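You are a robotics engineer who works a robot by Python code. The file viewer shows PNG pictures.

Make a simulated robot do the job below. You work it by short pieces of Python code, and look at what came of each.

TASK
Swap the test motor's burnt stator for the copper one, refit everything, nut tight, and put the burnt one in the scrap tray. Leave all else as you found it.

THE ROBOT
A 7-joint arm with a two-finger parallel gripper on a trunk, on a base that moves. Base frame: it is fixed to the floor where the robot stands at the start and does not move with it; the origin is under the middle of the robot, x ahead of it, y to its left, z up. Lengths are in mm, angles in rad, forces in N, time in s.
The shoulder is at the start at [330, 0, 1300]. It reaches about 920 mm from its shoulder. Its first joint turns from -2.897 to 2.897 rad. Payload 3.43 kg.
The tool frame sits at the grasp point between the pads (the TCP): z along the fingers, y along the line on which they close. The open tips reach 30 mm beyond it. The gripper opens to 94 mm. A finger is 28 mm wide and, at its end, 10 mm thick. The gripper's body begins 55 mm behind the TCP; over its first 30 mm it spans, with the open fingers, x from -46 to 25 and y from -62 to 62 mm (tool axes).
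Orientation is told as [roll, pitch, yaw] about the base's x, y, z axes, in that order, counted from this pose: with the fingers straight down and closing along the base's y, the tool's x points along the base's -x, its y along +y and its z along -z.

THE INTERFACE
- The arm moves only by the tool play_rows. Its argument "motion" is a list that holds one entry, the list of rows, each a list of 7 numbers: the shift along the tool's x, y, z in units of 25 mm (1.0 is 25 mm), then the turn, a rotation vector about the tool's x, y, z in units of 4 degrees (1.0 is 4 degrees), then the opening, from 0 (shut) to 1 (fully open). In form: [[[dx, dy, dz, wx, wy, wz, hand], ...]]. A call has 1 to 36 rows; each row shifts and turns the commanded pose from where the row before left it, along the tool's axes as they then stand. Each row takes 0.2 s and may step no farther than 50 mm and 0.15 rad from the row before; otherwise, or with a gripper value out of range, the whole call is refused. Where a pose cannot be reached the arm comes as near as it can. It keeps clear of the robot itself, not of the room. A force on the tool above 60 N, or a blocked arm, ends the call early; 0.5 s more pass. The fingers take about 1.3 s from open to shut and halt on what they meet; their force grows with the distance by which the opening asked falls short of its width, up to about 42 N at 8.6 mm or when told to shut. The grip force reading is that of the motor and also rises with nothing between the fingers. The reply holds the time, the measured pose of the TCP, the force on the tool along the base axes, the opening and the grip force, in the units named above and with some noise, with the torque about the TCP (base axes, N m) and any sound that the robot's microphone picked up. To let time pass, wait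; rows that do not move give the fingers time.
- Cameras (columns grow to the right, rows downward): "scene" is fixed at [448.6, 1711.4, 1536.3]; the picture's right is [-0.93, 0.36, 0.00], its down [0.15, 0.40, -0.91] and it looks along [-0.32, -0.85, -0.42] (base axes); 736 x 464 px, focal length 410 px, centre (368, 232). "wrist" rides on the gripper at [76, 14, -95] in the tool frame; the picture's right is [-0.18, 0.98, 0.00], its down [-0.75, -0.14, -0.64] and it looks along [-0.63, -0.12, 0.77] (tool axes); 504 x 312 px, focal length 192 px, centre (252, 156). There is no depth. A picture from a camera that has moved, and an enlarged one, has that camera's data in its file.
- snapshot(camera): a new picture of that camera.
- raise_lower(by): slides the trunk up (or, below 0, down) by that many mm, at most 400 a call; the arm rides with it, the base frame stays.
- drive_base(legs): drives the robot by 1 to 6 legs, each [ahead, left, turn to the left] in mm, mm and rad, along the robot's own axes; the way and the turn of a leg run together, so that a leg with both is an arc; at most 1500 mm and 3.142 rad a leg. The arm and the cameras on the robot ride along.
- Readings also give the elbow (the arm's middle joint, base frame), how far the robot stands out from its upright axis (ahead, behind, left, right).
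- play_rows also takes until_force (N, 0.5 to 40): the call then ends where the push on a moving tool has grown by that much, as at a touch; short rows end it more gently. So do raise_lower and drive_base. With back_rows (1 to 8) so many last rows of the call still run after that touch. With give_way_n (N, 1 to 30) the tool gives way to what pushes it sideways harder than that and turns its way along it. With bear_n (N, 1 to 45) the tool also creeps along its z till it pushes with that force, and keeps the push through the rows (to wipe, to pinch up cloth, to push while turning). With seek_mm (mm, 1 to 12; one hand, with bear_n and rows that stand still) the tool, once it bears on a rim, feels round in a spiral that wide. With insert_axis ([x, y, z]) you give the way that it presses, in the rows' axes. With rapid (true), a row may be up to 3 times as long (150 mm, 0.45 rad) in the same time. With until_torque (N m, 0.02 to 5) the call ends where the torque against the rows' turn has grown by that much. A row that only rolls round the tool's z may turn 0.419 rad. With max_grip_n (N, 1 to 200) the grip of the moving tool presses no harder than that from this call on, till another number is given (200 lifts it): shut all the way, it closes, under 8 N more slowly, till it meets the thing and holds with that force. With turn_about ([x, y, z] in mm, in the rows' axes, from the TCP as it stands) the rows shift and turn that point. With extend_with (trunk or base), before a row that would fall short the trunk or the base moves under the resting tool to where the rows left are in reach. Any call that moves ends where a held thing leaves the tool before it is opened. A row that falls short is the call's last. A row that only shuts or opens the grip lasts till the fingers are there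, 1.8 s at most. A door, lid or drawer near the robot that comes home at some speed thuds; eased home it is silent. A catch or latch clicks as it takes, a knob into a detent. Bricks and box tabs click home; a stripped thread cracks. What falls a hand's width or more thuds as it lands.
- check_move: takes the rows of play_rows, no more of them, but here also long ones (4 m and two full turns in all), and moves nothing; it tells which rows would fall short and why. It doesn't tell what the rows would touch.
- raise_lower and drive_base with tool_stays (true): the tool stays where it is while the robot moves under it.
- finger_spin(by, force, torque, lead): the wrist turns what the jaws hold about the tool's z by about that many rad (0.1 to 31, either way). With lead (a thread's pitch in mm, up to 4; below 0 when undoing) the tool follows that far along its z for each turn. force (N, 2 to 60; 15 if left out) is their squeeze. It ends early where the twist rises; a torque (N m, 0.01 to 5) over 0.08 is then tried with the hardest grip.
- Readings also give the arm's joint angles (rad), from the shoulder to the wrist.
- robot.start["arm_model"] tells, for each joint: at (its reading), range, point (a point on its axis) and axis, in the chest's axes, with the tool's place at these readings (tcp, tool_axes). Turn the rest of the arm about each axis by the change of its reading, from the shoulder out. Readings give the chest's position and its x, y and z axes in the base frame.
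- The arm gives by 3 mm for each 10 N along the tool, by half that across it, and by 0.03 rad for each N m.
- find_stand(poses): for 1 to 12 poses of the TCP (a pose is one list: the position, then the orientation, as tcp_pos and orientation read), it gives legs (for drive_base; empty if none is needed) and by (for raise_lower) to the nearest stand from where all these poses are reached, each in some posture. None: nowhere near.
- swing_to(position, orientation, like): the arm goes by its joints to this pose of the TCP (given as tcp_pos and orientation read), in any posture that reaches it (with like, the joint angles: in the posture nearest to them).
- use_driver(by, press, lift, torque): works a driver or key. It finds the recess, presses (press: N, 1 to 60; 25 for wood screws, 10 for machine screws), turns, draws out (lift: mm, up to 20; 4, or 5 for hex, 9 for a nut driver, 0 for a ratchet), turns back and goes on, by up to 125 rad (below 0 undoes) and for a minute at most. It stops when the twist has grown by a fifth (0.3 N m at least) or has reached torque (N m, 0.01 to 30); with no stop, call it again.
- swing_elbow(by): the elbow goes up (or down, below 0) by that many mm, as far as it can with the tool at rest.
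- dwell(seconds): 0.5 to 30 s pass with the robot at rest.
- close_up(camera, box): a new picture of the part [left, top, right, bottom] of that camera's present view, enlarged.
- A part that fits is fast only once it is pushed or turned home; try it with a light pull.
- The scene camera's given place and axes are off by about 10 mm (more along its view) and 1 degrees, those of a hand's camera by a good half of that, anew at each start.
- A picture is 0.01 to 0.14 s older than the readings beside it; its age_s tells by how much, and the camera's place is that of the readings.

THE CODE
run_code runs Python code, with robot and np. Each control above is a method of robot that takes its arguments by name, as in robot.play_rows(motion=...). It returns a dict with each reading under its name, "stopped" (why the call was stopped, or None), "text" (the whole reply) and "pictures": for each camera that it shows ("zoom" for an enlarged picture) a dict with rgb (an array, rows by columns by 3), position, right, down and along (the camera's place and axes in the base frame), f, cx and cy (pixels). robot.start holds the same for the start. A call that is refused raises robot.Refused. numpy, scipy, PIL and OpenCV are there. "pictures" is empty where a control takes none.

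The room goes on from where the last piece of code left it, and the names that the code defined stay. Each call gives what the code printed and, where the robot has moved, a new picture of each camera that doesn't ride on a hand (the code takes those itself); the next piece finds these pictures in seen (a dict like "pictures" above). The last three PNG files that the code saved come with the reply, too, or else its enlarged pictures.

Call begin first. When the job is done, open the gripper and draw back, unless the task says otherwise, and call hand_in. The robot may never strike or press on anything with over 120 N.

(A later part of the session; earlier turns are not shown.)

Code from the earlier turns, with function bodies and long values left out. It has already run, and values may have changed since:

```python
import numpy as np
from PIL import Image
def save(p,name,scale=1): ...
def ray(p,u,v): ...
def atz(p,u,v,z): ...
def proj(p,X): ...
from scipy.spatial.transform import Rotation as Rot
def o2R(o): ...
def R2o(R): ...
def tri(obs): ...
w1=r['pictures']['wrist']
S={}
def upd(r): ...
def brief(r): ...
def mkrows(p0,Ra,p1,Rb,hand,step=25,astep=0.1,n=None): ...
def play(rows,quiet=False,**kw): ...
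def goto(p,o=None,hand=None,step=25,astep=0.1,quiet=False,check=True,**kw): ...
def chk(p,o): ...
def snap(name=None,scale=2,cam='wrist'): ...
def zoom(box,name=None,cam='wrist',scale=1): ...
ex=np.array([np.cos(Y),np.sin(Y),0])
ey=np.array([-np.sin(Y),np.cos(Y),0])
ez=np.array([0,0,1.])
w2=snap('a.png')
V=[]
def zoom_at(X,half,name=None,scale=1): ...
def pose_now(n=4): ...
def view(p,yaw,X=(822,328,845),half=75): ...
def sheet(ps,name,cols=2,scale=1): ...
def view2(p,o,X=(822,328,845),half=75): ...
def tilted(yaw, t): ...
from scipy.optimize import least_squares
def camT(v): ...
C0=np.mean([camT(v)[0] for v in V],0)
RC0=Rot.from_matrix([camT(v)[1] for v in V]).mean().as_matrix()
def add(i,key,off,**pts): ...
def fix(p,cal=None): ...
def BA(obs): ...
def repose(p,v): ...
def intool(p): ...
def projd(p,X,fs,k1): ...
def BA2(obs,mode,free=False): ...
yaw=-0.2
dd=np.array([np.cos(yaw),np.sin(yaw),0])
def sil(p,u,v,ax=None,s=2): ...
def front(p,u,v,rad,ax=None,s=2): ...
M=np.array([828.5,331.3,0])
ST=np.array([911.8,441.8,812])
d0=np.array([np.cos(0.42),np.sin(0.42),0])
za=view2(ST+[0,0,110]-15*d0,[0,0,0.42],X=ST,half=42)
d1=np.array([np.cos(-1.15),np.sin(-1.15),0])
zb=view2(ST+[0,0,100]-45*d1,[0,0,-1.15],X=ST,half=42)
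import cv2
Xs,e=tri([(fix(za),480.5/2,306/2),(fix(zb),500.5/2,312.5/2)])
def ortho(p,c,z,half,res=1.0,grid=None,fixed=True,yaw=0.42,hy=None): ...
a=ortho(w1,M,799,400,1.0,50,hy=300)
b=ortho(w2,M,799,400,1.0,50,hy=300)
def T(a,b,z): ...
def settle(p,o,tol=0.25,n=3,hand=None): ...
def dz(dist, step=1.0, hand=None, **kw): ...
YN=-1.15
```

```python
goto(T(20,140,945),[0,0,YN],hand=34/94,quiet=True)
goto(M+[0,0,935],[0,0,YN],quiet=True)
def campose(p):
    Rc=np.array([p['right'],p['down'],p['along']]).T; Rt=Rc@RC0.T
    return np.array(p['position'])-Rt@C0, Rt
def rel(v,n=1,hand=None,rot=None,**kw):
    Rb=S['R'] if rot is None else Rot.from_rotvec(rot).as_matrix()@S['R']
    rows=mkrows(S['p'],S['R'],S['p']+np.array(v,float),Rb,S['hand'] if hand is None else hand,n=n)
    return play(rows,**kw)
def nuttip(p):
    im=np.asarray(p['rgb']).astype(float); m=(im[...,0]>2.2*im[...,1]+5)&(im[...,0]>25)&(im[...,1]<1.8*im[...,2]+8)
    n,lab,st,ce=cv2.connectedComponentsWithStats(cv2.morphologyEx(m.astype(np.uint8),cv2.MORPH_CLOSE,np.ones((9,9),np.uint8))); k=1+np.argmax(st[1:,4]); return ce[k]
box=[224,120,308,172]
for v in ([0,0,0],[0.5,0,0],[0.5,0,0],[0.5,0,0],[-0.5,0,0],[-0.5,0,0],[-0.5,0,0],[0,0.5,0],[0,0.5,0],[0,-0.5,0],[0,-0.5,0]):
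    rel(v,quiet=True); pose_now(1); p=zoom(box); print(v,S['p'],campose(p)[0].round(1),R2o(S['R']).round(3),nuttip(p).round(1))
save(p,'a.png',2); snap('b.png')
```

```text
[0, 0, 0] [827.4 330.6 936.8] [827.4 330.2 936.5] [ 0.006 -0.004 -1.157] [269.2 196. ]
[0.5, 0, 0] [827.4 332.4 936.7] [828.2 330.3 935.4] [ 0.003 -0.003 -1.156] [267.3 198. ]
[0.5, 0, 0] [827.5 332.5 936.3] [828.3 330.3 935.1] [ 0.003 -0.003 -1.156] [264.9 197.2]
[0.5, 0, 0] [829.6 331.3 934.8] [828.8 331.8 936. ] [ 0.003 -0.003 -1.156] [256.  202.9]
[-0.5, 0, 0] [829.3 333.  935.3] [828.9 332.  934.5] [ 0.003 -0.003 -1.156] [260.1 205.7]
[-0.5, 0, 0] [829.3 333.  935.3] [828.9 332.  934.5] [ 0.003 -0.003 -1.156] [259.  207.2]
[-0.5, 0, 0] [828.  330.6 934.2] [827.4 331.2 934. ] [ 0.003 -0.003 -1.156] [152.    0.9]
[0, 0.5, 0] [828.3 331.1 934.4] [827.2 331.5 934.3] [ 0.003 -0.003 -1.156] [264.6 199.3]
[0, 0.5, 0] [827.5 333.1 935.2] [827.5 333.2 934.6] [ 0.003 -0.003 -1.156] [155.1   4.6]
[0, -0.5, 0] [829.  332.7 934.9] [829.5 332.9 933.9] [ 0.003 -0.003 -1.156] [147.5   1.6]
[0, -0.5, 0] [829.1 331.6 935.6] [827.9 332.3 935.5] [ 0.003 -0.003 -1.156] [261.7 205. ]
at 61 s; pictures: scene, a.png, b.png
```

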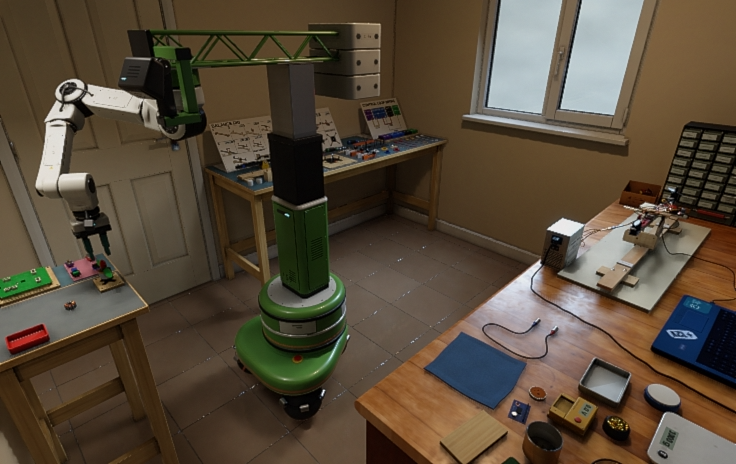

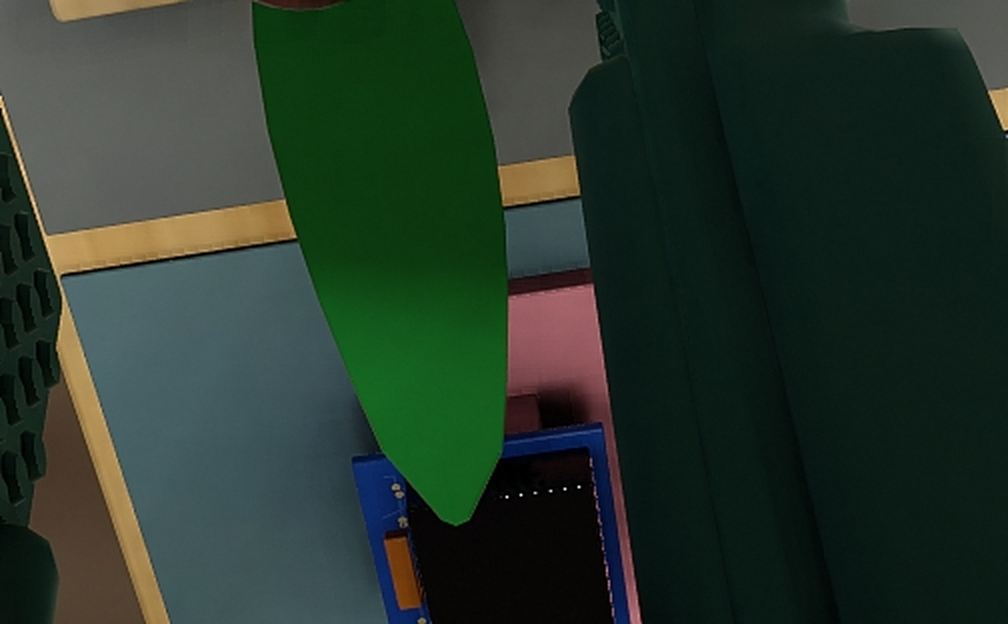

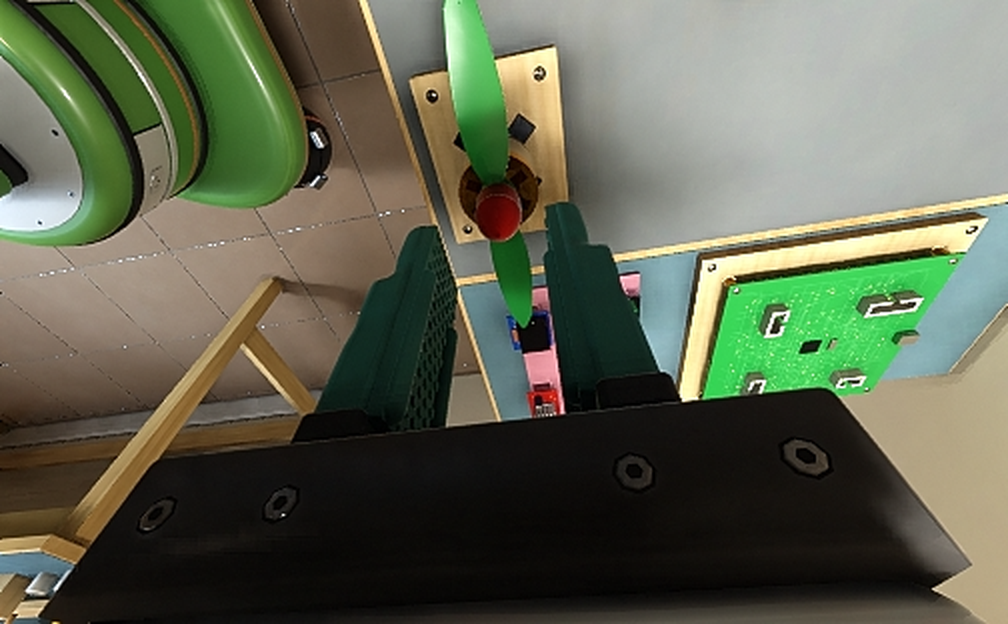

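```python
box=[208,60,292,125]
def gray(p): return cv2.cvtColor(np.asarray(p['rgb']).astype(np.uint8),cv2.COLOR_RGB2GRAY).astype(np.float32)
p0=zoom(box,'a.png',scale=2); g0=gray(p0); print(p0['f'])
def track(g0,g,bx):
    x0,y0,x1,y1=bx; res=cv2.matchTemplate(g,g0[y0:y1,x0:x1],cv2.TM_CCOEFF_NORMED); _,mx,_,(x,y)=cv2.minMaxLoc(res)
    def sub(a,b,c): return 0.5*(a-c)/(a-2*b+c)
    return np.array([x+sub(*res[y,x-1:x+2])-x0,y+sub(*res[y-1:y+2,x])-y0])
def rawrel(v,hand=None,quiet=True,**kw):
    return play([[v[0]/25,v[1]/25,v[2]/25,0,0,0,S['hand'] if hand is None else hand]],quiet=quiet,**kw)
for v in ([0,0,0],[0,.5,0],[0,.5,0],[0,.5,0],[0,-.5,0],[0,-.5,0],[0,-.5,0],[.5,0,0],[.5,0,0],[-.5,0,0],[-.5,0,0],[0,0,-20],[0,0,20],[0,0,0]):
    rawrel(v); pose_now(1); p=zoom(box)
    try: tt=track(g0,gray(p),(190,150,310,290)).round(1)
    except Exception as e: tt=None
    print(v,S['p'],campose(p)[0].round(1),R2o(S['R']).round(3),R2o(campose(p)[1]).round(3),tt,S['r']['joint angles'])
```

```text
922.2
[0, 0, 0] [829.2 331.6 935.6] [827.9 332.3 935.5] [ 0.003 -0.003 -1.156] [ 0.005 -0.005 -1.156] [-0.1 -0. ] [1.108, 1.766, -2.258, 2.114, -1.782, 0.887, -0.541]
[0, 0.5, 0] [829.1 331.6 935.6] [827.9 332.3 935.5] [ 0.003 -0.003 -1.156] [ 0.005 -0.005 -1.156] [-0.1 -0. ] [1.108, 1.766, -2.258, 2.114, -1.782, 0.887, -0.541]
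[0, 0.5, 0] [829.3 331.6 935.2] [828.1 332.3 935.1] [ 0.003 -0.003 -1.156] [ 0.005 -0.005 -1.156] [-1.1  0.8] [1.108, 1.765, -2.258, 2.112, -1.782, 0.885, -0.541]
[0, 0.5, 0] [829.3 331.6 935.2] [828.1 332.3 935.2] [ 0.003 -0.003 -1.156] [ 0.005 -0.005 -1.156] [-1.   0.8] [1.108, 1.765, -2.258, 2.112, -1.782, 0.885, -0.541]
[0, -0.5, 0] [829.3 331.6 935.2] [828.1 332.3 935.2] [ 0.003 -0.003 -1.156] [ 0.005 -0.005 -1.156] [-1.   0.7] [1.108, 1.765, -2.258, 2.112, -1.782, 0.885, -0.541]
[0, -0.5, 0] [829.4 331.6 935.9] [828.2 332.3 935.8] [ 0.003 -0.003 -1.156] [ 0.005 -0.005 -1.156] [-2.  -1.1] [1.108, 1.766, -2.258, 2.114, -1.78, 0.887, -0.541]
[0, -0.5, 0] [826.3 331.1 935. ] [826.1 330.8 934.6] [ 0.003 -0.003 -1.156] [ 0.005 -0.003 -1.158] [ 5.3 -1.9] [1.11, 1.766, -2.258, 2.115, -1.784, 0.885, -0.539]
[0.5, 0, 0] [827.9 332.2 934.8] [828.7 331.8 934.7] [ 0.003 -0.003 -1.156] [ 0.007 -0.004 -1.157] [0.9 0.9] [1.108, 1.766, -2.257, 2.115, -1.782, 0.887, -0.539]
[0.5, 0, 0] [827.8 332.2 934.8] [828.6 331.8 934.7] [ 0.003 -0.003 -1.156] [ 0.007 -0.004 -1.157] [1.  0.9] [1.108, 1.766, -2.257, 2.115, -1.782, 0.887, -0.539]
[-0.5, 0, 0] [827.8 332.2 934.8] [828.6 331.8 934.7] [ 0.003 -0.003 -1.156] [ 0.007 -0.004 -1.157] [0.9 0.9] [1.108, 1.766, -2.257, 2.115, -1.782, 0.887, -0.539]
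[-0.5, 0, 0] [827.8 332.2 934.8] [828.6 331.8 934.7] [ 0.003 -0.003 -1.156] [ 0.007 -0.004 -1.157] [1.  0.9] [1.108, 1.766, -2.257, 2.115, -1.782, 0.887, -0.539]
[0, 0, -20] [827.5 331.2 956.1] [829.2 331.6 955.8] [ 0.003 -0.003 -1.156] [ 0.006 -0.004 -1.157] [  0.2 -51.2] [1.126, 1.812, -2.227, 2.142, -1.735, 0.894, -0.56]
[0, 0, 20] [828.3 330.7 936. ] [827.9 330.8 934.8] [ 0.003 -0.003 -1.156] [ 0.005 -0.003 -1.157] [-1.  -3.8] [1.11, 1.766, -2.258, 2.114, -1.78, 0.885, -0.543]
[0, 0, 0] [828.3 330.6 936.1] [827.9 330.8 934.8] [ 0.003 -0.003 -1.156] [ 0.005 -0.003 -1.157] [-1. -4.] [1.11, 1.766, -2.258, 2.114, -1.78, 0.885, -0.543]
at 74 s; pictures: scene, a.png
```

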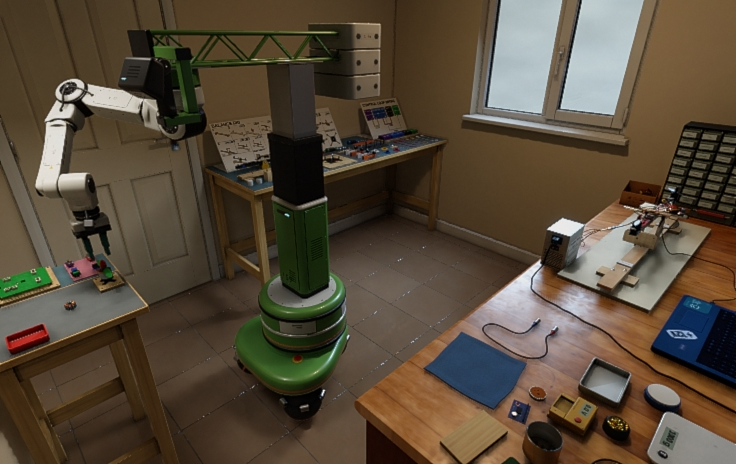

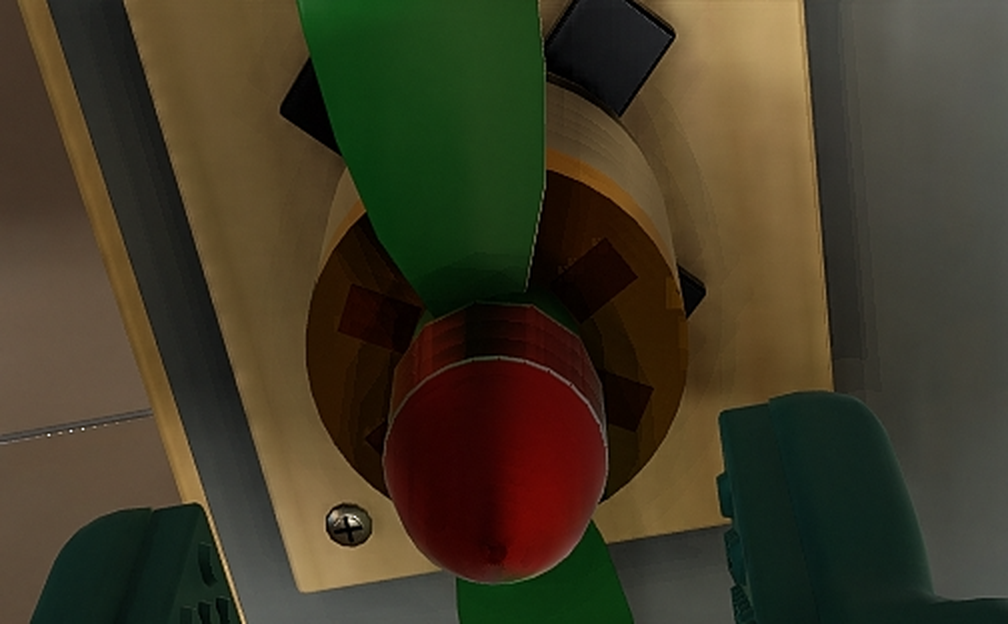

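```python
def avgpose():
    pose_now(1); p=snap(); c,Rt=campose(p)
    S['p']=(S['p']+c)/2; S['R']=Rot.from_matrix([S['R'],Rt]).mean().as_matrix(); return S['p'],R2o(S['R'])
def tcam(p): return fix(intool(p))
def toolpt(p,u,v,zt,s=2):   # point in tool frame on plane z_tool=zt
    return atz(tcam(p),u/s,v/s,zt)
def overlay(p,circles,name,s=2,cam=None):
    q=cam or tcam(p)
    im=np.array(Image.fromarray(np.asarray(p['rgb']).astype(np.uint8)).resize((p['rgb'].shape[1]*s,p['rgb'].shape[0]*s),Image.LANCZOS))
    for (c,rad) in circles:
        for a in np.linspace(0,2*np.pi,48,endpoint=False):
            u,v=proj(q,np.array(c)+rad*np.array([np.cos(a),np.sin(a),0]))*s
            cv2.circle(im,(int(round(u)),int(round(v))),1,(0,255,255),-1)
    Image.fromarray(im).save(name)
def fitc(p,pts,zt,s=2,rad=None):
    Q=np.array([toolpt(p,u,v,zt,s)[:2] for u,v in pts])
    f=(lambda x: np.linalg.norm(Q-x[:2],axis=1)-x[2]) if rad is None else (lambda x: np.linalg.norm(Q-x[:2],axis=1)-rad)
    x=least_squares(f,np.r_[Q.mean(0),5.] if rad is None else Q.mean(0)); return x.x.round(2),x.fun.round(2)
print(fitc(p0,[(384,460),(608,455),(495,357),(420,383),(575,388)],935.5-875.7))
goto(M+[0,0,897],[0,0,YN],step=8,until_force=5)
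print(avgpose())
p=zoom([208,90,292,142]); h=S['p'][2]
overlay(p,[([0,0,h-875.7],9.1),([0,0,h-890.8],0.5),([0,0,h-864.3],9.1)],'a.png'); snap('b.png')
```

```text
(array([-1.47, -0.65,  9.38]), array([-0.02,  0.01, -0.02,  0.04, -0.01]))
t 76.1 p [827.9 331.9 894.8] o [ 0.005 -0.004 -1.148] F [-0.2  0.2 -0.7] T [-0.01  0.02  0.  ] w 34.1 gf 0.1 stop None
   > joints allow a turn about the tool's z of: [4.363, -2.618]
(array([827.94813201, 331.54797746, 894.32458309]), array([ 0.00431747, -0.00409334, -1.14773062]))
at 77 s; pictures: scene, a.png, b.png
```

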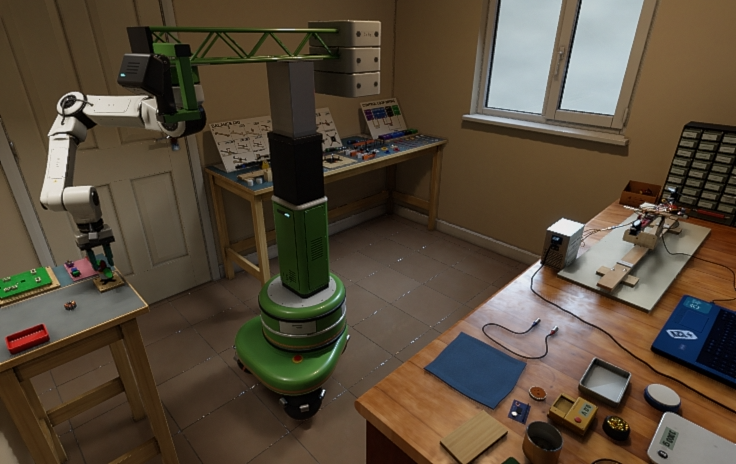

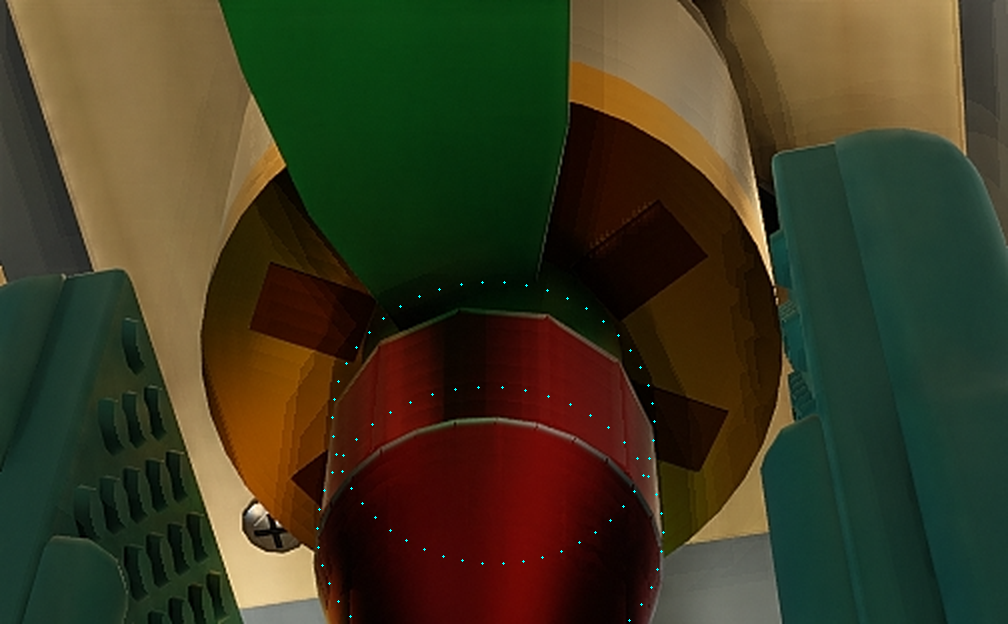

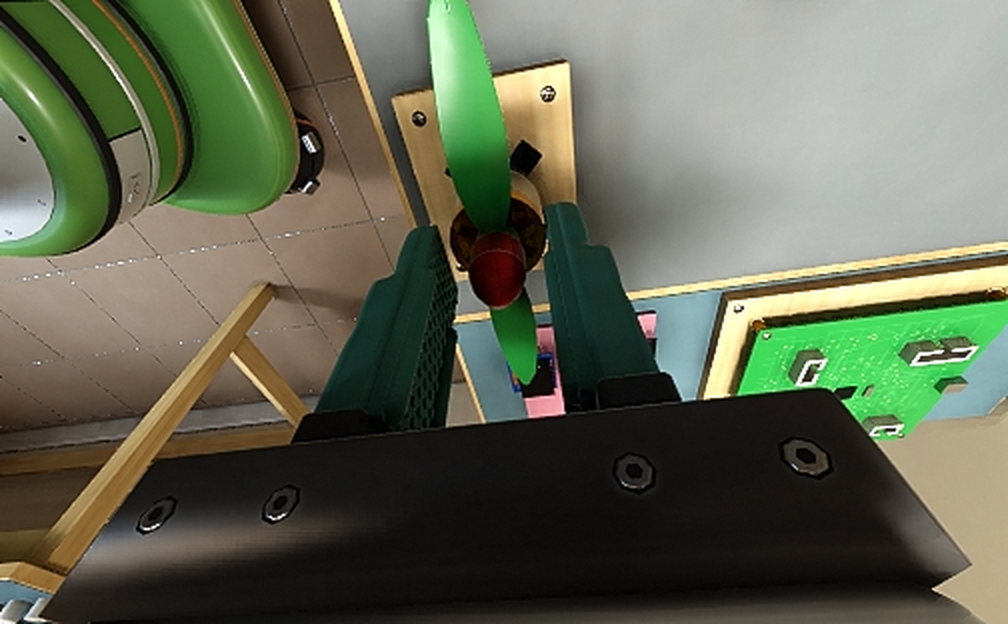

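```python
print(fitc(p,[(497,419),(382,450),(577,439),(330,500),(640,490),(660,575),(314,580)],h-875.7))
print(fitc(p,[(202,345),(215,255),(275,175),(600,108),(700,170),(778,300),(760,445),(690,540),(230,455)],h-854.8))
rawrel([-1.5,-0.3,-2.5]); print(avgpose())
def meanF(t=1.0):
    r=upd(robot.dwell(seconds=t))
    for l in r['text'].split('\n'):
        if l.startswith('mean force'): return np.array(eval(l.split(':')[1]))
def grip(w,**kw):
    return play([[0,0,0,0,0,0,float(w)/94]],**kw)
F0=meanF(); print(F0)
grip(0,max_grip_n=15); F=meanF(); print('F tool',S['R'].T@(F-F0)); brief(S['r'])
p=zoom([208,90,292,142]); h=avgpose()[0][2]
overlay(p,[([0,0,h-875.7],9.3),([0,0,h-854.8],17.4)],'a.png'); 
ps=zoom([85,240,135,295],'b.png',cam='scene')
```

```text
(array([-1.95, -0.47,  9.28]), array([-0.01, -0.12,  0.04,  0.03,  0.13, -0.11,  0.06]))
(array([-1.33, -0.47, 17.4 ]), array([-0.05,  0.21, -0.1 , -0.  , -0.04,  0.09, -0.1 ,  0.08, -0.07]))
(array([828.40865762, 331.04081289, 897.91191464]), array([ 0.00535608, -0.00413096, -1.14747912]))
[-0.06 -0.35 -0.33]
t 80.9 p [828.4 330.1 897.8] o [ 0.003 -0.004 -1.148] F [-0.6  0.   0.6] T [0.02 0.02 0.  ] w 18.3 gf 12.5 stop None
   > mean force: [-0.41, -0.12, -0.02]
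   > joints allow a turn about the tool's z of: [4.363, -2.618]
F tool [ 0.48284002 -0.73458946 -0.45414078]
t 81.9 p [828.4 330.1 897.8] o [ 0.003 -0.004 -1.148] F [-1.4  0.1  0.1] T [-0.01  0.01  0.01] w 18.3 gf 13.0 stop None
   > mean force: [-0.93, -0.21, 0.12]
at 82 s; pictures: scene, a.png, b.png
```

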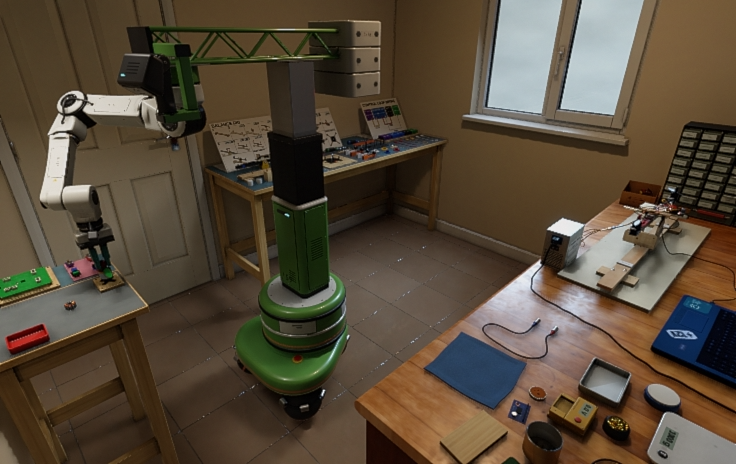

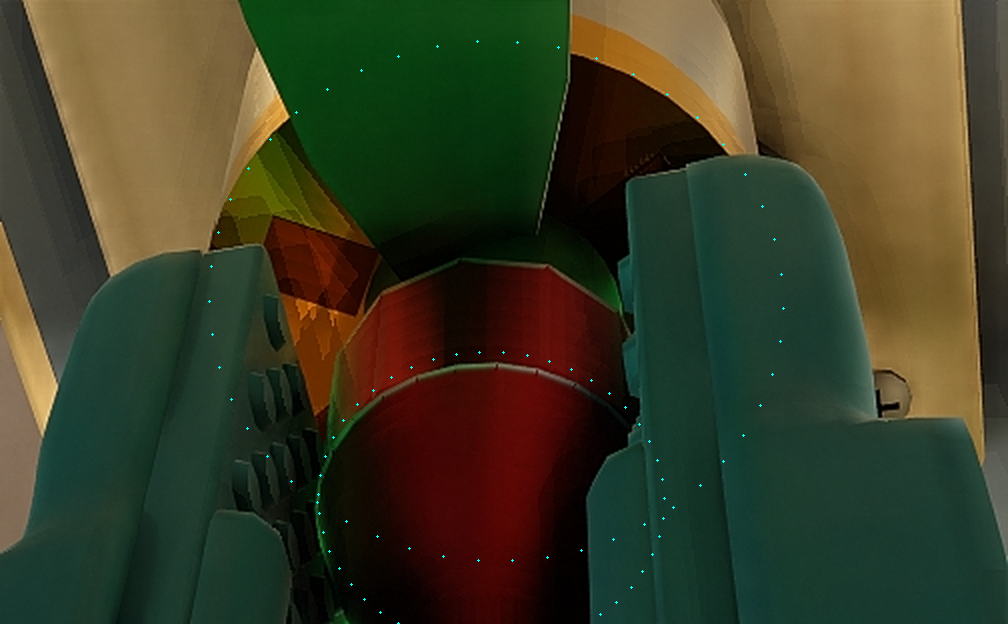

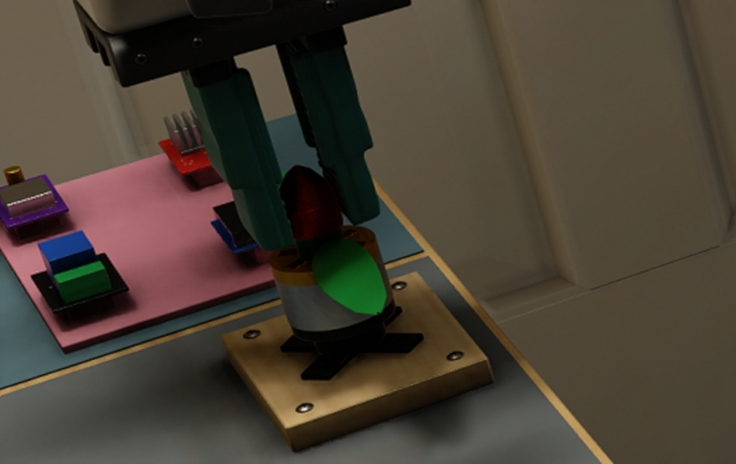

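```python
def roll(a,n=1,hand=None,dzt=0,**kw):
    return play([[0,0,dzt/25/n,0,0,a/n/np.radians(4),S['hand'] if hand is None else hand]]*n,**kw)
grip(0,max_grip_n=30)
for i in range(4):
    r=roll(-0.1,2,until_torque=0.4)
    if r['stopped']: break
snap('a.png'); ps=zoom([85,240,135,295],'b.png',cam='scene')
```

```text
t 83.3 p [828.4 330.1 897.8] o [ 0.001 -0.003 -1.148] F [-1.1  0.1 -3.6] T [ 0.01 -0.04 -0.01] w 18.1 gf 23.8 stop None
   > mean force: [-1.23, -0.11, -2.42]
   > joints allow a turn about the tool's z of: [4.363, -2.618]
t 84.0 p [828.5 330.1 898.1] o [-0.002 -0.004 -1.054] F [-1.2  0.1 -3.3] T [-0.03  0.04 -0.09] w 18.3 gf 23.9 stop None
   > joints allow a turn about the tool's z of: [4.363, -2.443]
t 84.8 p [828.5 330.2 898.6] o [-0.006 -0.003 -0.953] F [-1.9  0.3 -4.8] T [ 0.01 -0.01 -0.01] w 17.8 gf 22.3 stop None
   > joints allow a turn about the tool's z of: [4.538, -2.269]
t 85.9 p [829.7 330.3 898.4] o [-0.006 -0.002 -0.845] F [-3.  -2.4  0. ] T [ 0.03 -0.05 -0.05] w 17.6 gf 24.5 stop None
   > joints allow a turn about the tool's z of: [4.712, -2.269]
t 86.6 p [829.8 330.2 898.5] o [-0.007 -0.002 -0.756] F [-0.5 -0.4 -0.5] T [-0.02  0.02 -0.2 ] w 17.5 gf 24.3 stop None
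   > joints allow a turn about the tool's z of: [4.712, -2.094]
at 87 s; pictures: scene, a.png, b.png
```

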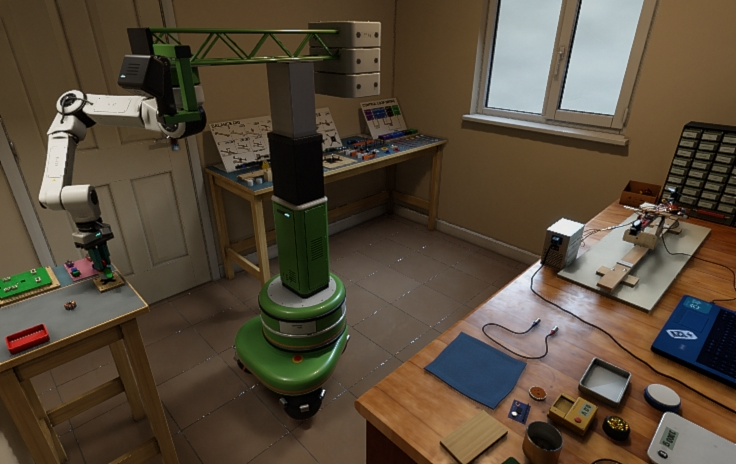

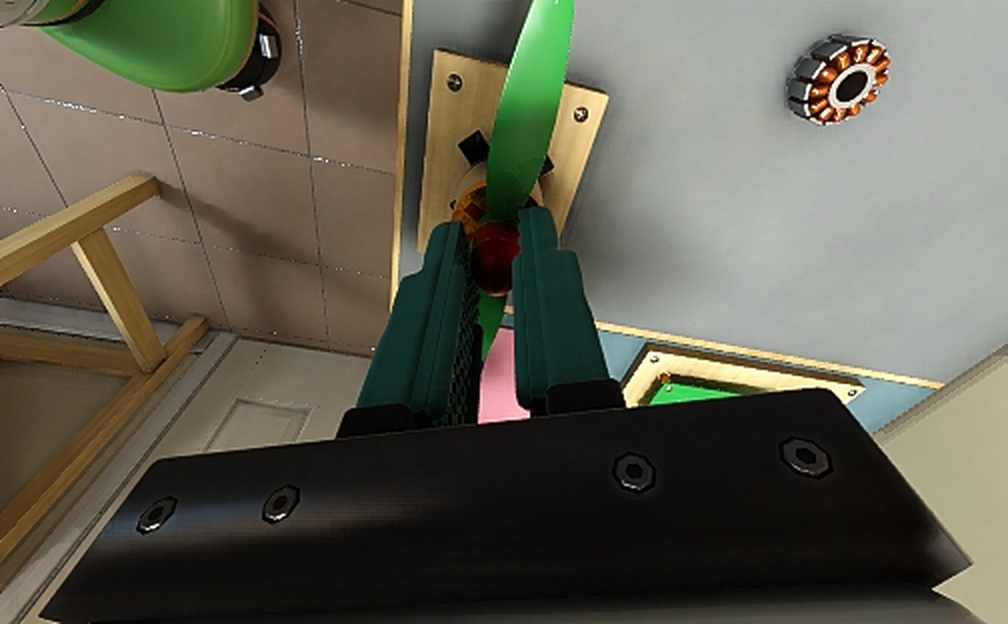

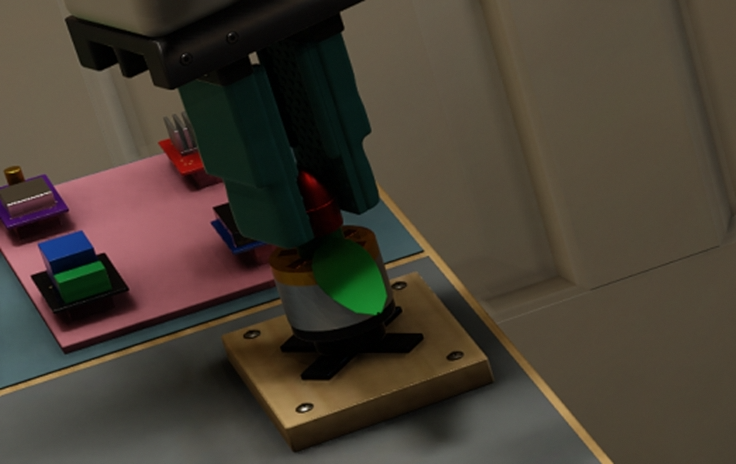

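```python
p1=zoom([208,90,292,142],'a.png',scale=2)
for i in range(3): brief(upd(robot.dwell(seconds=0.5)))
def vang(pp,pts,zt):
    out=[]
    R=campose(pp)[1]
    for u,v in pts:
        X=R@toolpt(pp,u,v,zt); out.append(round(float(np.degrees(np.arctan2(X[1],X[0]))%30),1))
    return out
print(vang(p,[(459,259),(548,267),(382,296),(620,318)],33.3))
```

```text
t 87.1 p [829.8 330.2 898.5] o [-0.006 -0.001 -0.752] F [-1.  -0.2  0.4] T [ 0.    0.02 -0.03] w 17.5 gf 24.8 stop None
   > mean force: [-1.34, -0.18, 0.13]
t 87.6 p [829.8 330.2 898.5] o [-0.006 -0.001 -0.752] F [-0.5 -0.3  0. ] T [ 0.01  0.04 -0.02] w 17.5 gf 23.8 stop None
   > mean force: [-0.73, -0.08, -0.12]
t 88.1 p [829.8 330.2 898.5] o [-0.006 -0.001 -0.752] F [-1.1  0.5  0.7] T [ 0.01 -0.03 -0.03] w 17.5 gf 24.5 stop None
   > mean force: [-0.68, -0.15, -0.11]
[24.8, 22.4, 26.9, 18.9]
at 88 s; pictures: scene, a.png
```

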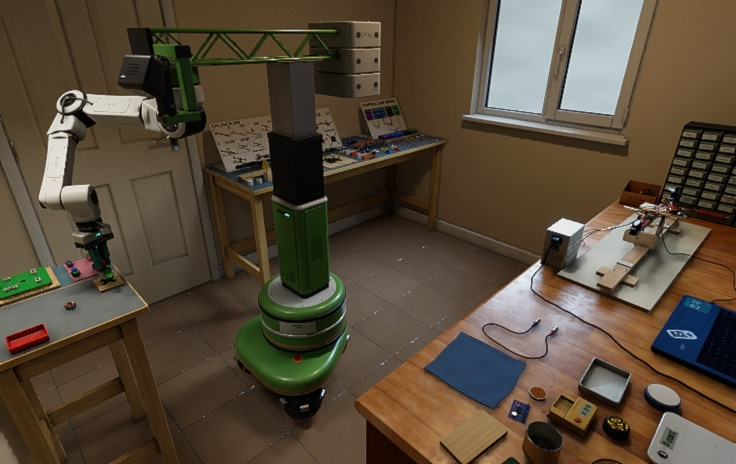

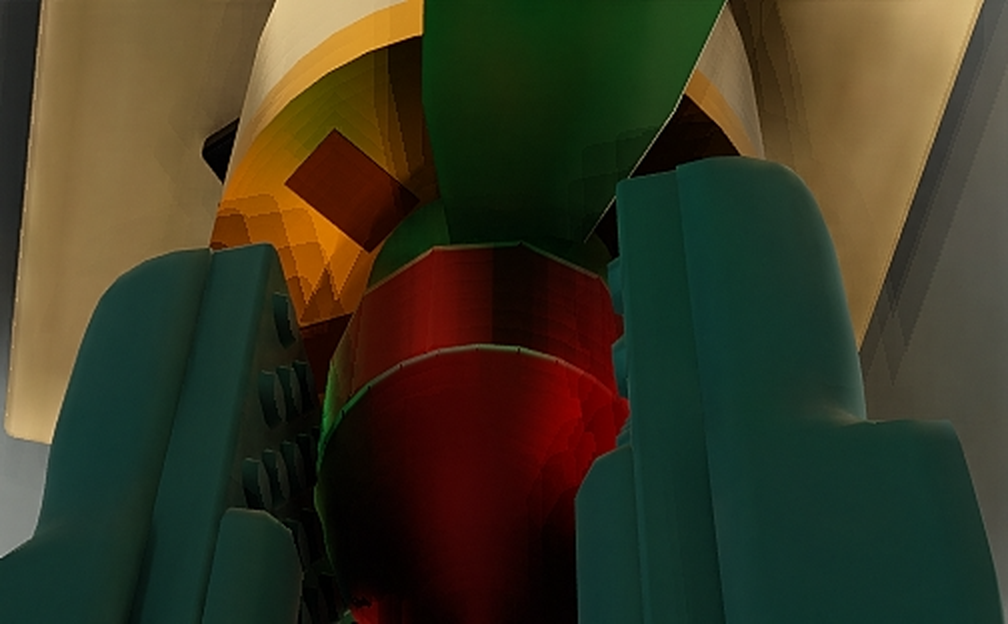

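```python
grip(0,max_grip_n=200)
pics=[zoom([208,90,292,142])]
for i in range(3):
    r=roll(-0.15,2,until_torque=0.6); pics.append(zoom([208,90,292,142]))
    if r['stopped']: break
sheet(pics,'a.png',scale=1.5)
```

```text
t 88.7 p [829.8 330.2 898.5] o [-0.006 -0.001 -0.752] F [-0.8  0.  -0.4] T [0.04 0.02 0.  ] w 17.1 gf 42.3 stop None
   > mean force: [-0.78, -0.05, -0.09]
   > joints allow a turn about the tool's z of: [4.712, -2.094]
t 89.6 p [829.9 330.3 898.5] o [-0.008  0.    -0.601] F [-0.9  0.7 -2.8] T [ 0.02  0.   -0.07] w 16.7 gf 42.0 stop None
   > joints allow a turn about the tool's z of: [4.887, -1.92]
t 90.3 p [829.9 330.4 898.6] o [-0.006  0.001 -0.453] F [-1.4  0.3  0.3] T [ 0.05  0.04 -0.08] w 16.7 gf 42.3 stop None
   > joints allow a turn about the tool's z of: [5.061, -1.92]
t 91.0 p [830.  330.5 898.6] o [-0.006  0.001 -0.302] F [-1.   0.3  0.3] T [ 0.   -0.01 -0.02] w 16.7 gf 42.0 stop None
   > joints allow a turn about the tool's z of: [5.236, -1.745]
at 91 s; pictures: scene, a.png
```

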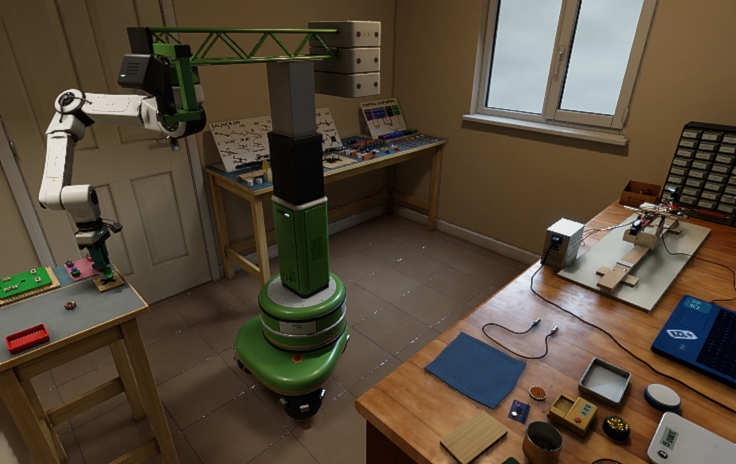

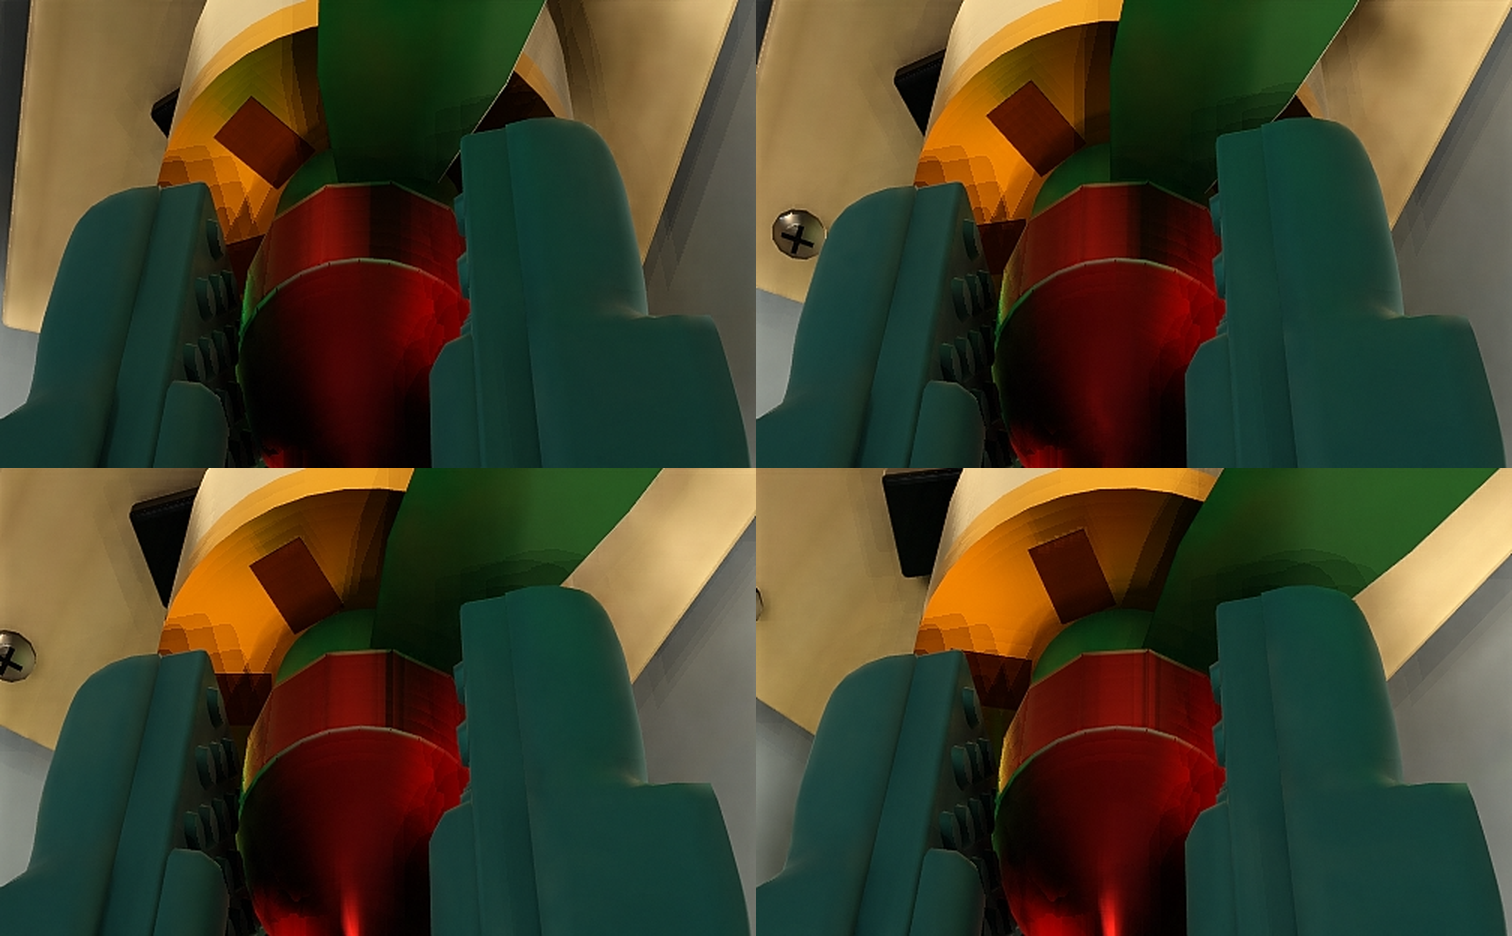

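```python
r=upd(robot.finger_spin(by=-6.3,force=20,lead=-1.0)); brief(r); print(r['joint angles'])
snap('a.png'); ps=zoom([85,240,135,295],'b.png',cam='scene'); p=zoom([208,90,292,142],'c.png',scale=2)
```

```text
t 120.9 p [829.7 331.2 899.6] o [-0.002  0.001 -0.279] F [ 0.5  0.3 -0.1] T [-0.04  0.   -0.02] w 28.2 gf 0.0 stop None
   > mean force: [-0.25, -0.11, 0.18]
   > fingers rolled: -6.301
   > strokes: 3
[1.023, 1.742, -2.375, 2.046, -1.819, 0.784, -1.379]
at 121 s; pictures: scene, a.png, b.png, c.png
```

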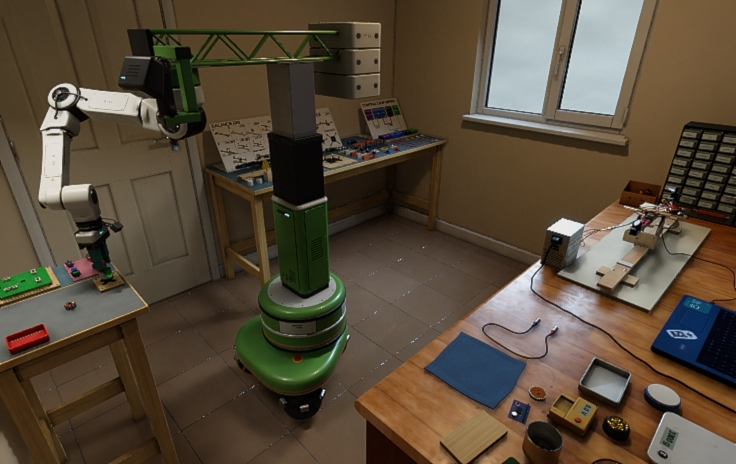

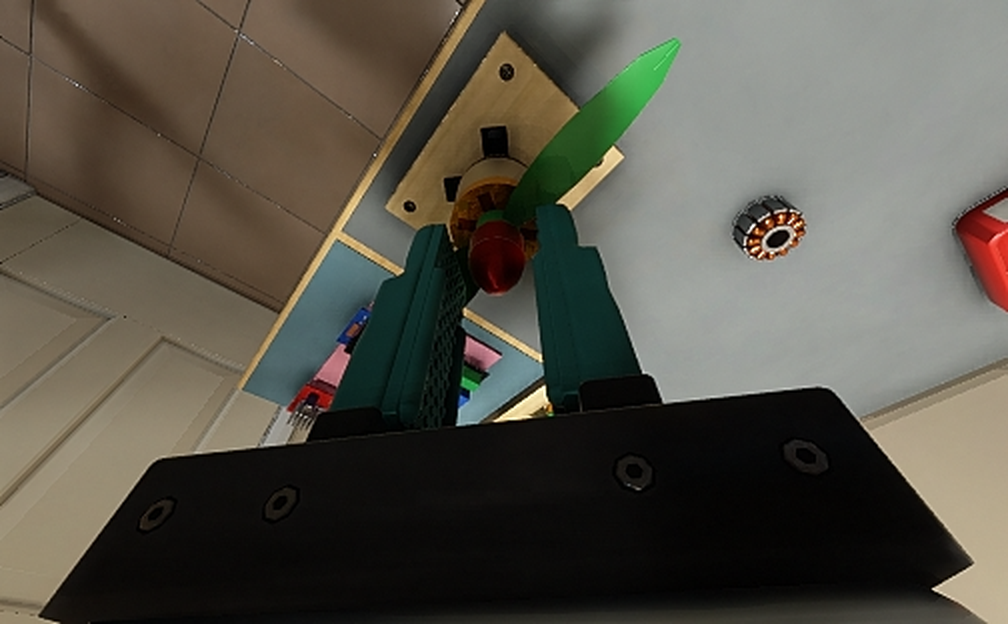

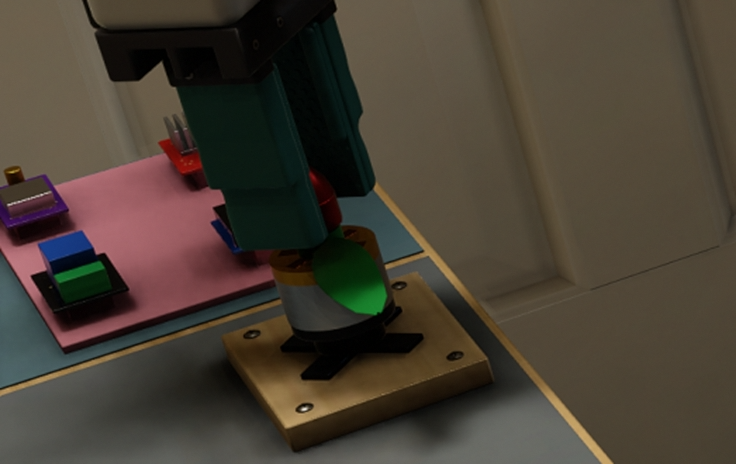

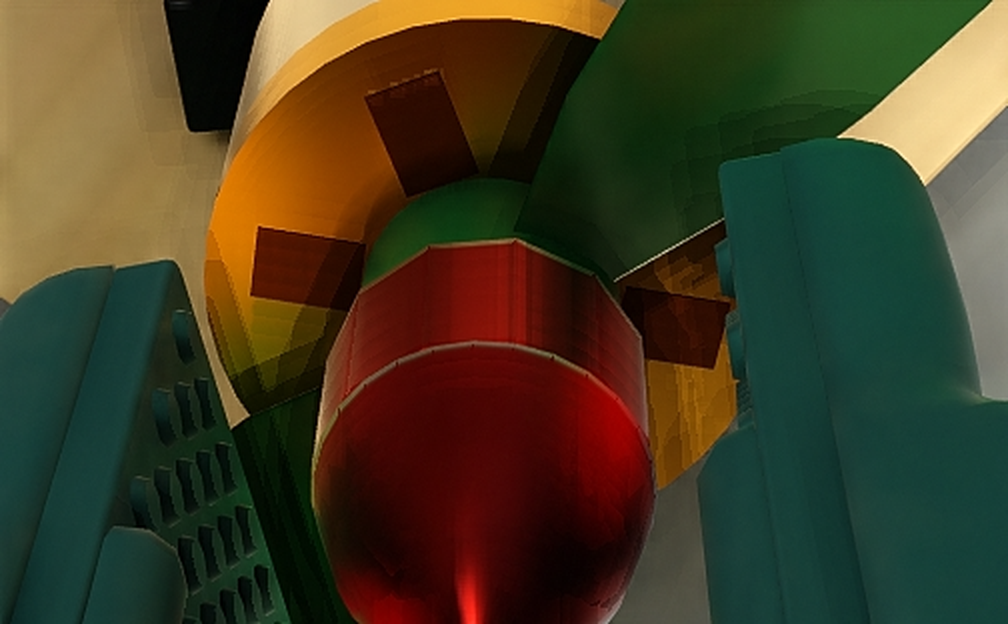

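```python
turned=0.6+6.3
r=upd(robot.finger_spin(by=-12.6,force=20,lead=-1.0)); brief(r); print(r['joint angles'])
ps=zoom([85,240,135,295],'b.png',cam='scene'); p=zoom([208,90,292,142],'c.png',scale=2)
```

```text
t 178.0 p [828.1 330.6 901.4] o [ 0.002  0.001 -0.251] F [ 0.2 -0.4  0.4] T [0.   0.02 0.01] w 28.2 gf 0.0 stop None
   > mean force: [-0.39, -0.22, 0.33]
   > fingers rolled: -12.601
   > strokes: 5
[1.031, 1.78, -2.367, 2.072, -1.792, 0.775, -1.41]
at 178 s; pictures: scene, b.png, c.png
```

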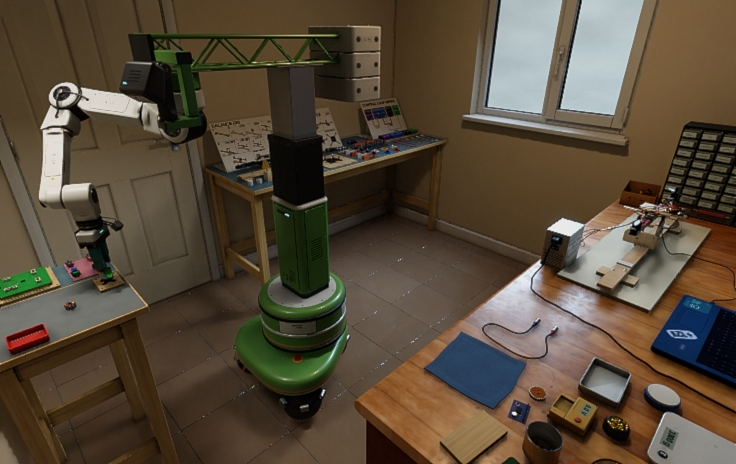

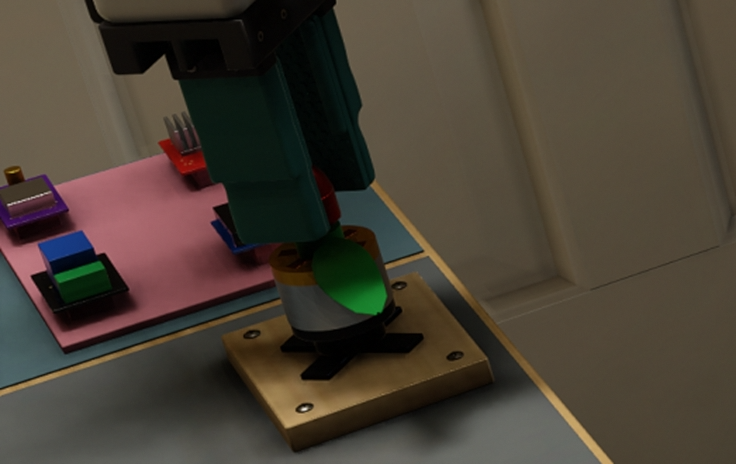

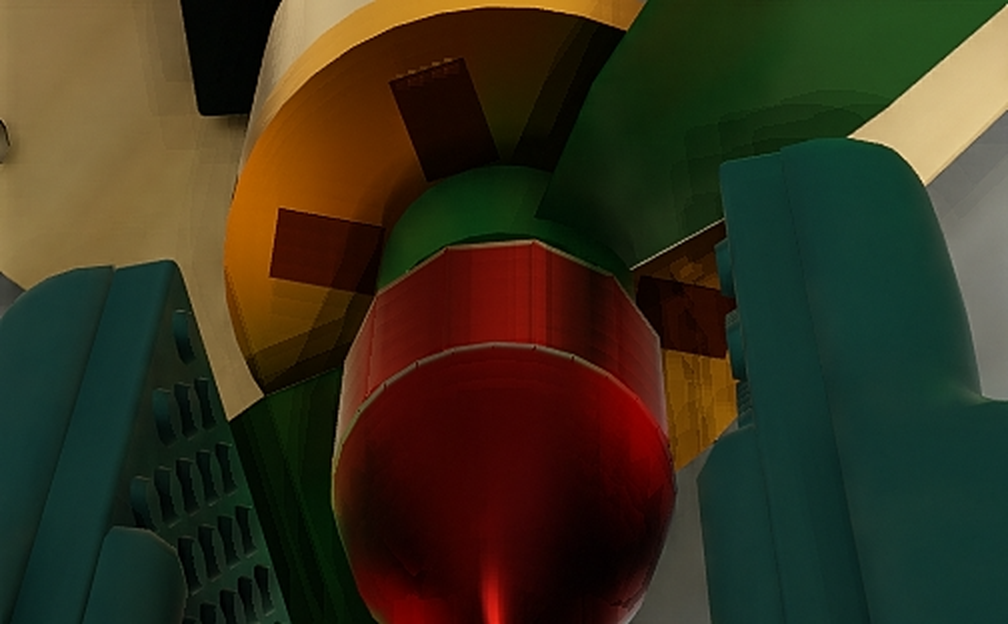

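```python
turned+=12.6
r=upd(robot.finger_spin(by=-12.6,force=20,lead=-1.0)); brief(r); print(r['joint angles'])
ps=zoom([85,240,135,295],'b.png',cam='scene'); p=zoom([208,90,292,142],'c.png',scale=2)
```

```text
t 208.2 p [828.7 330.5 907.8] o [ 0.006 -0.004  0.973] F [0.  0.1 0.3] T [ 0.   -0.01  0.  ] w 17.4 gf 20.1 stop it has come off its thread and is still held
   > fingers rolled: -7.505
   > strokes: 3
   > stopped: it has come off its thread and is still held
[0.998, 1.833, -2.402, 2.08, -1.749, 0.717, -2.641]
at 208 s; pictures: scene, b.png, c.png
```

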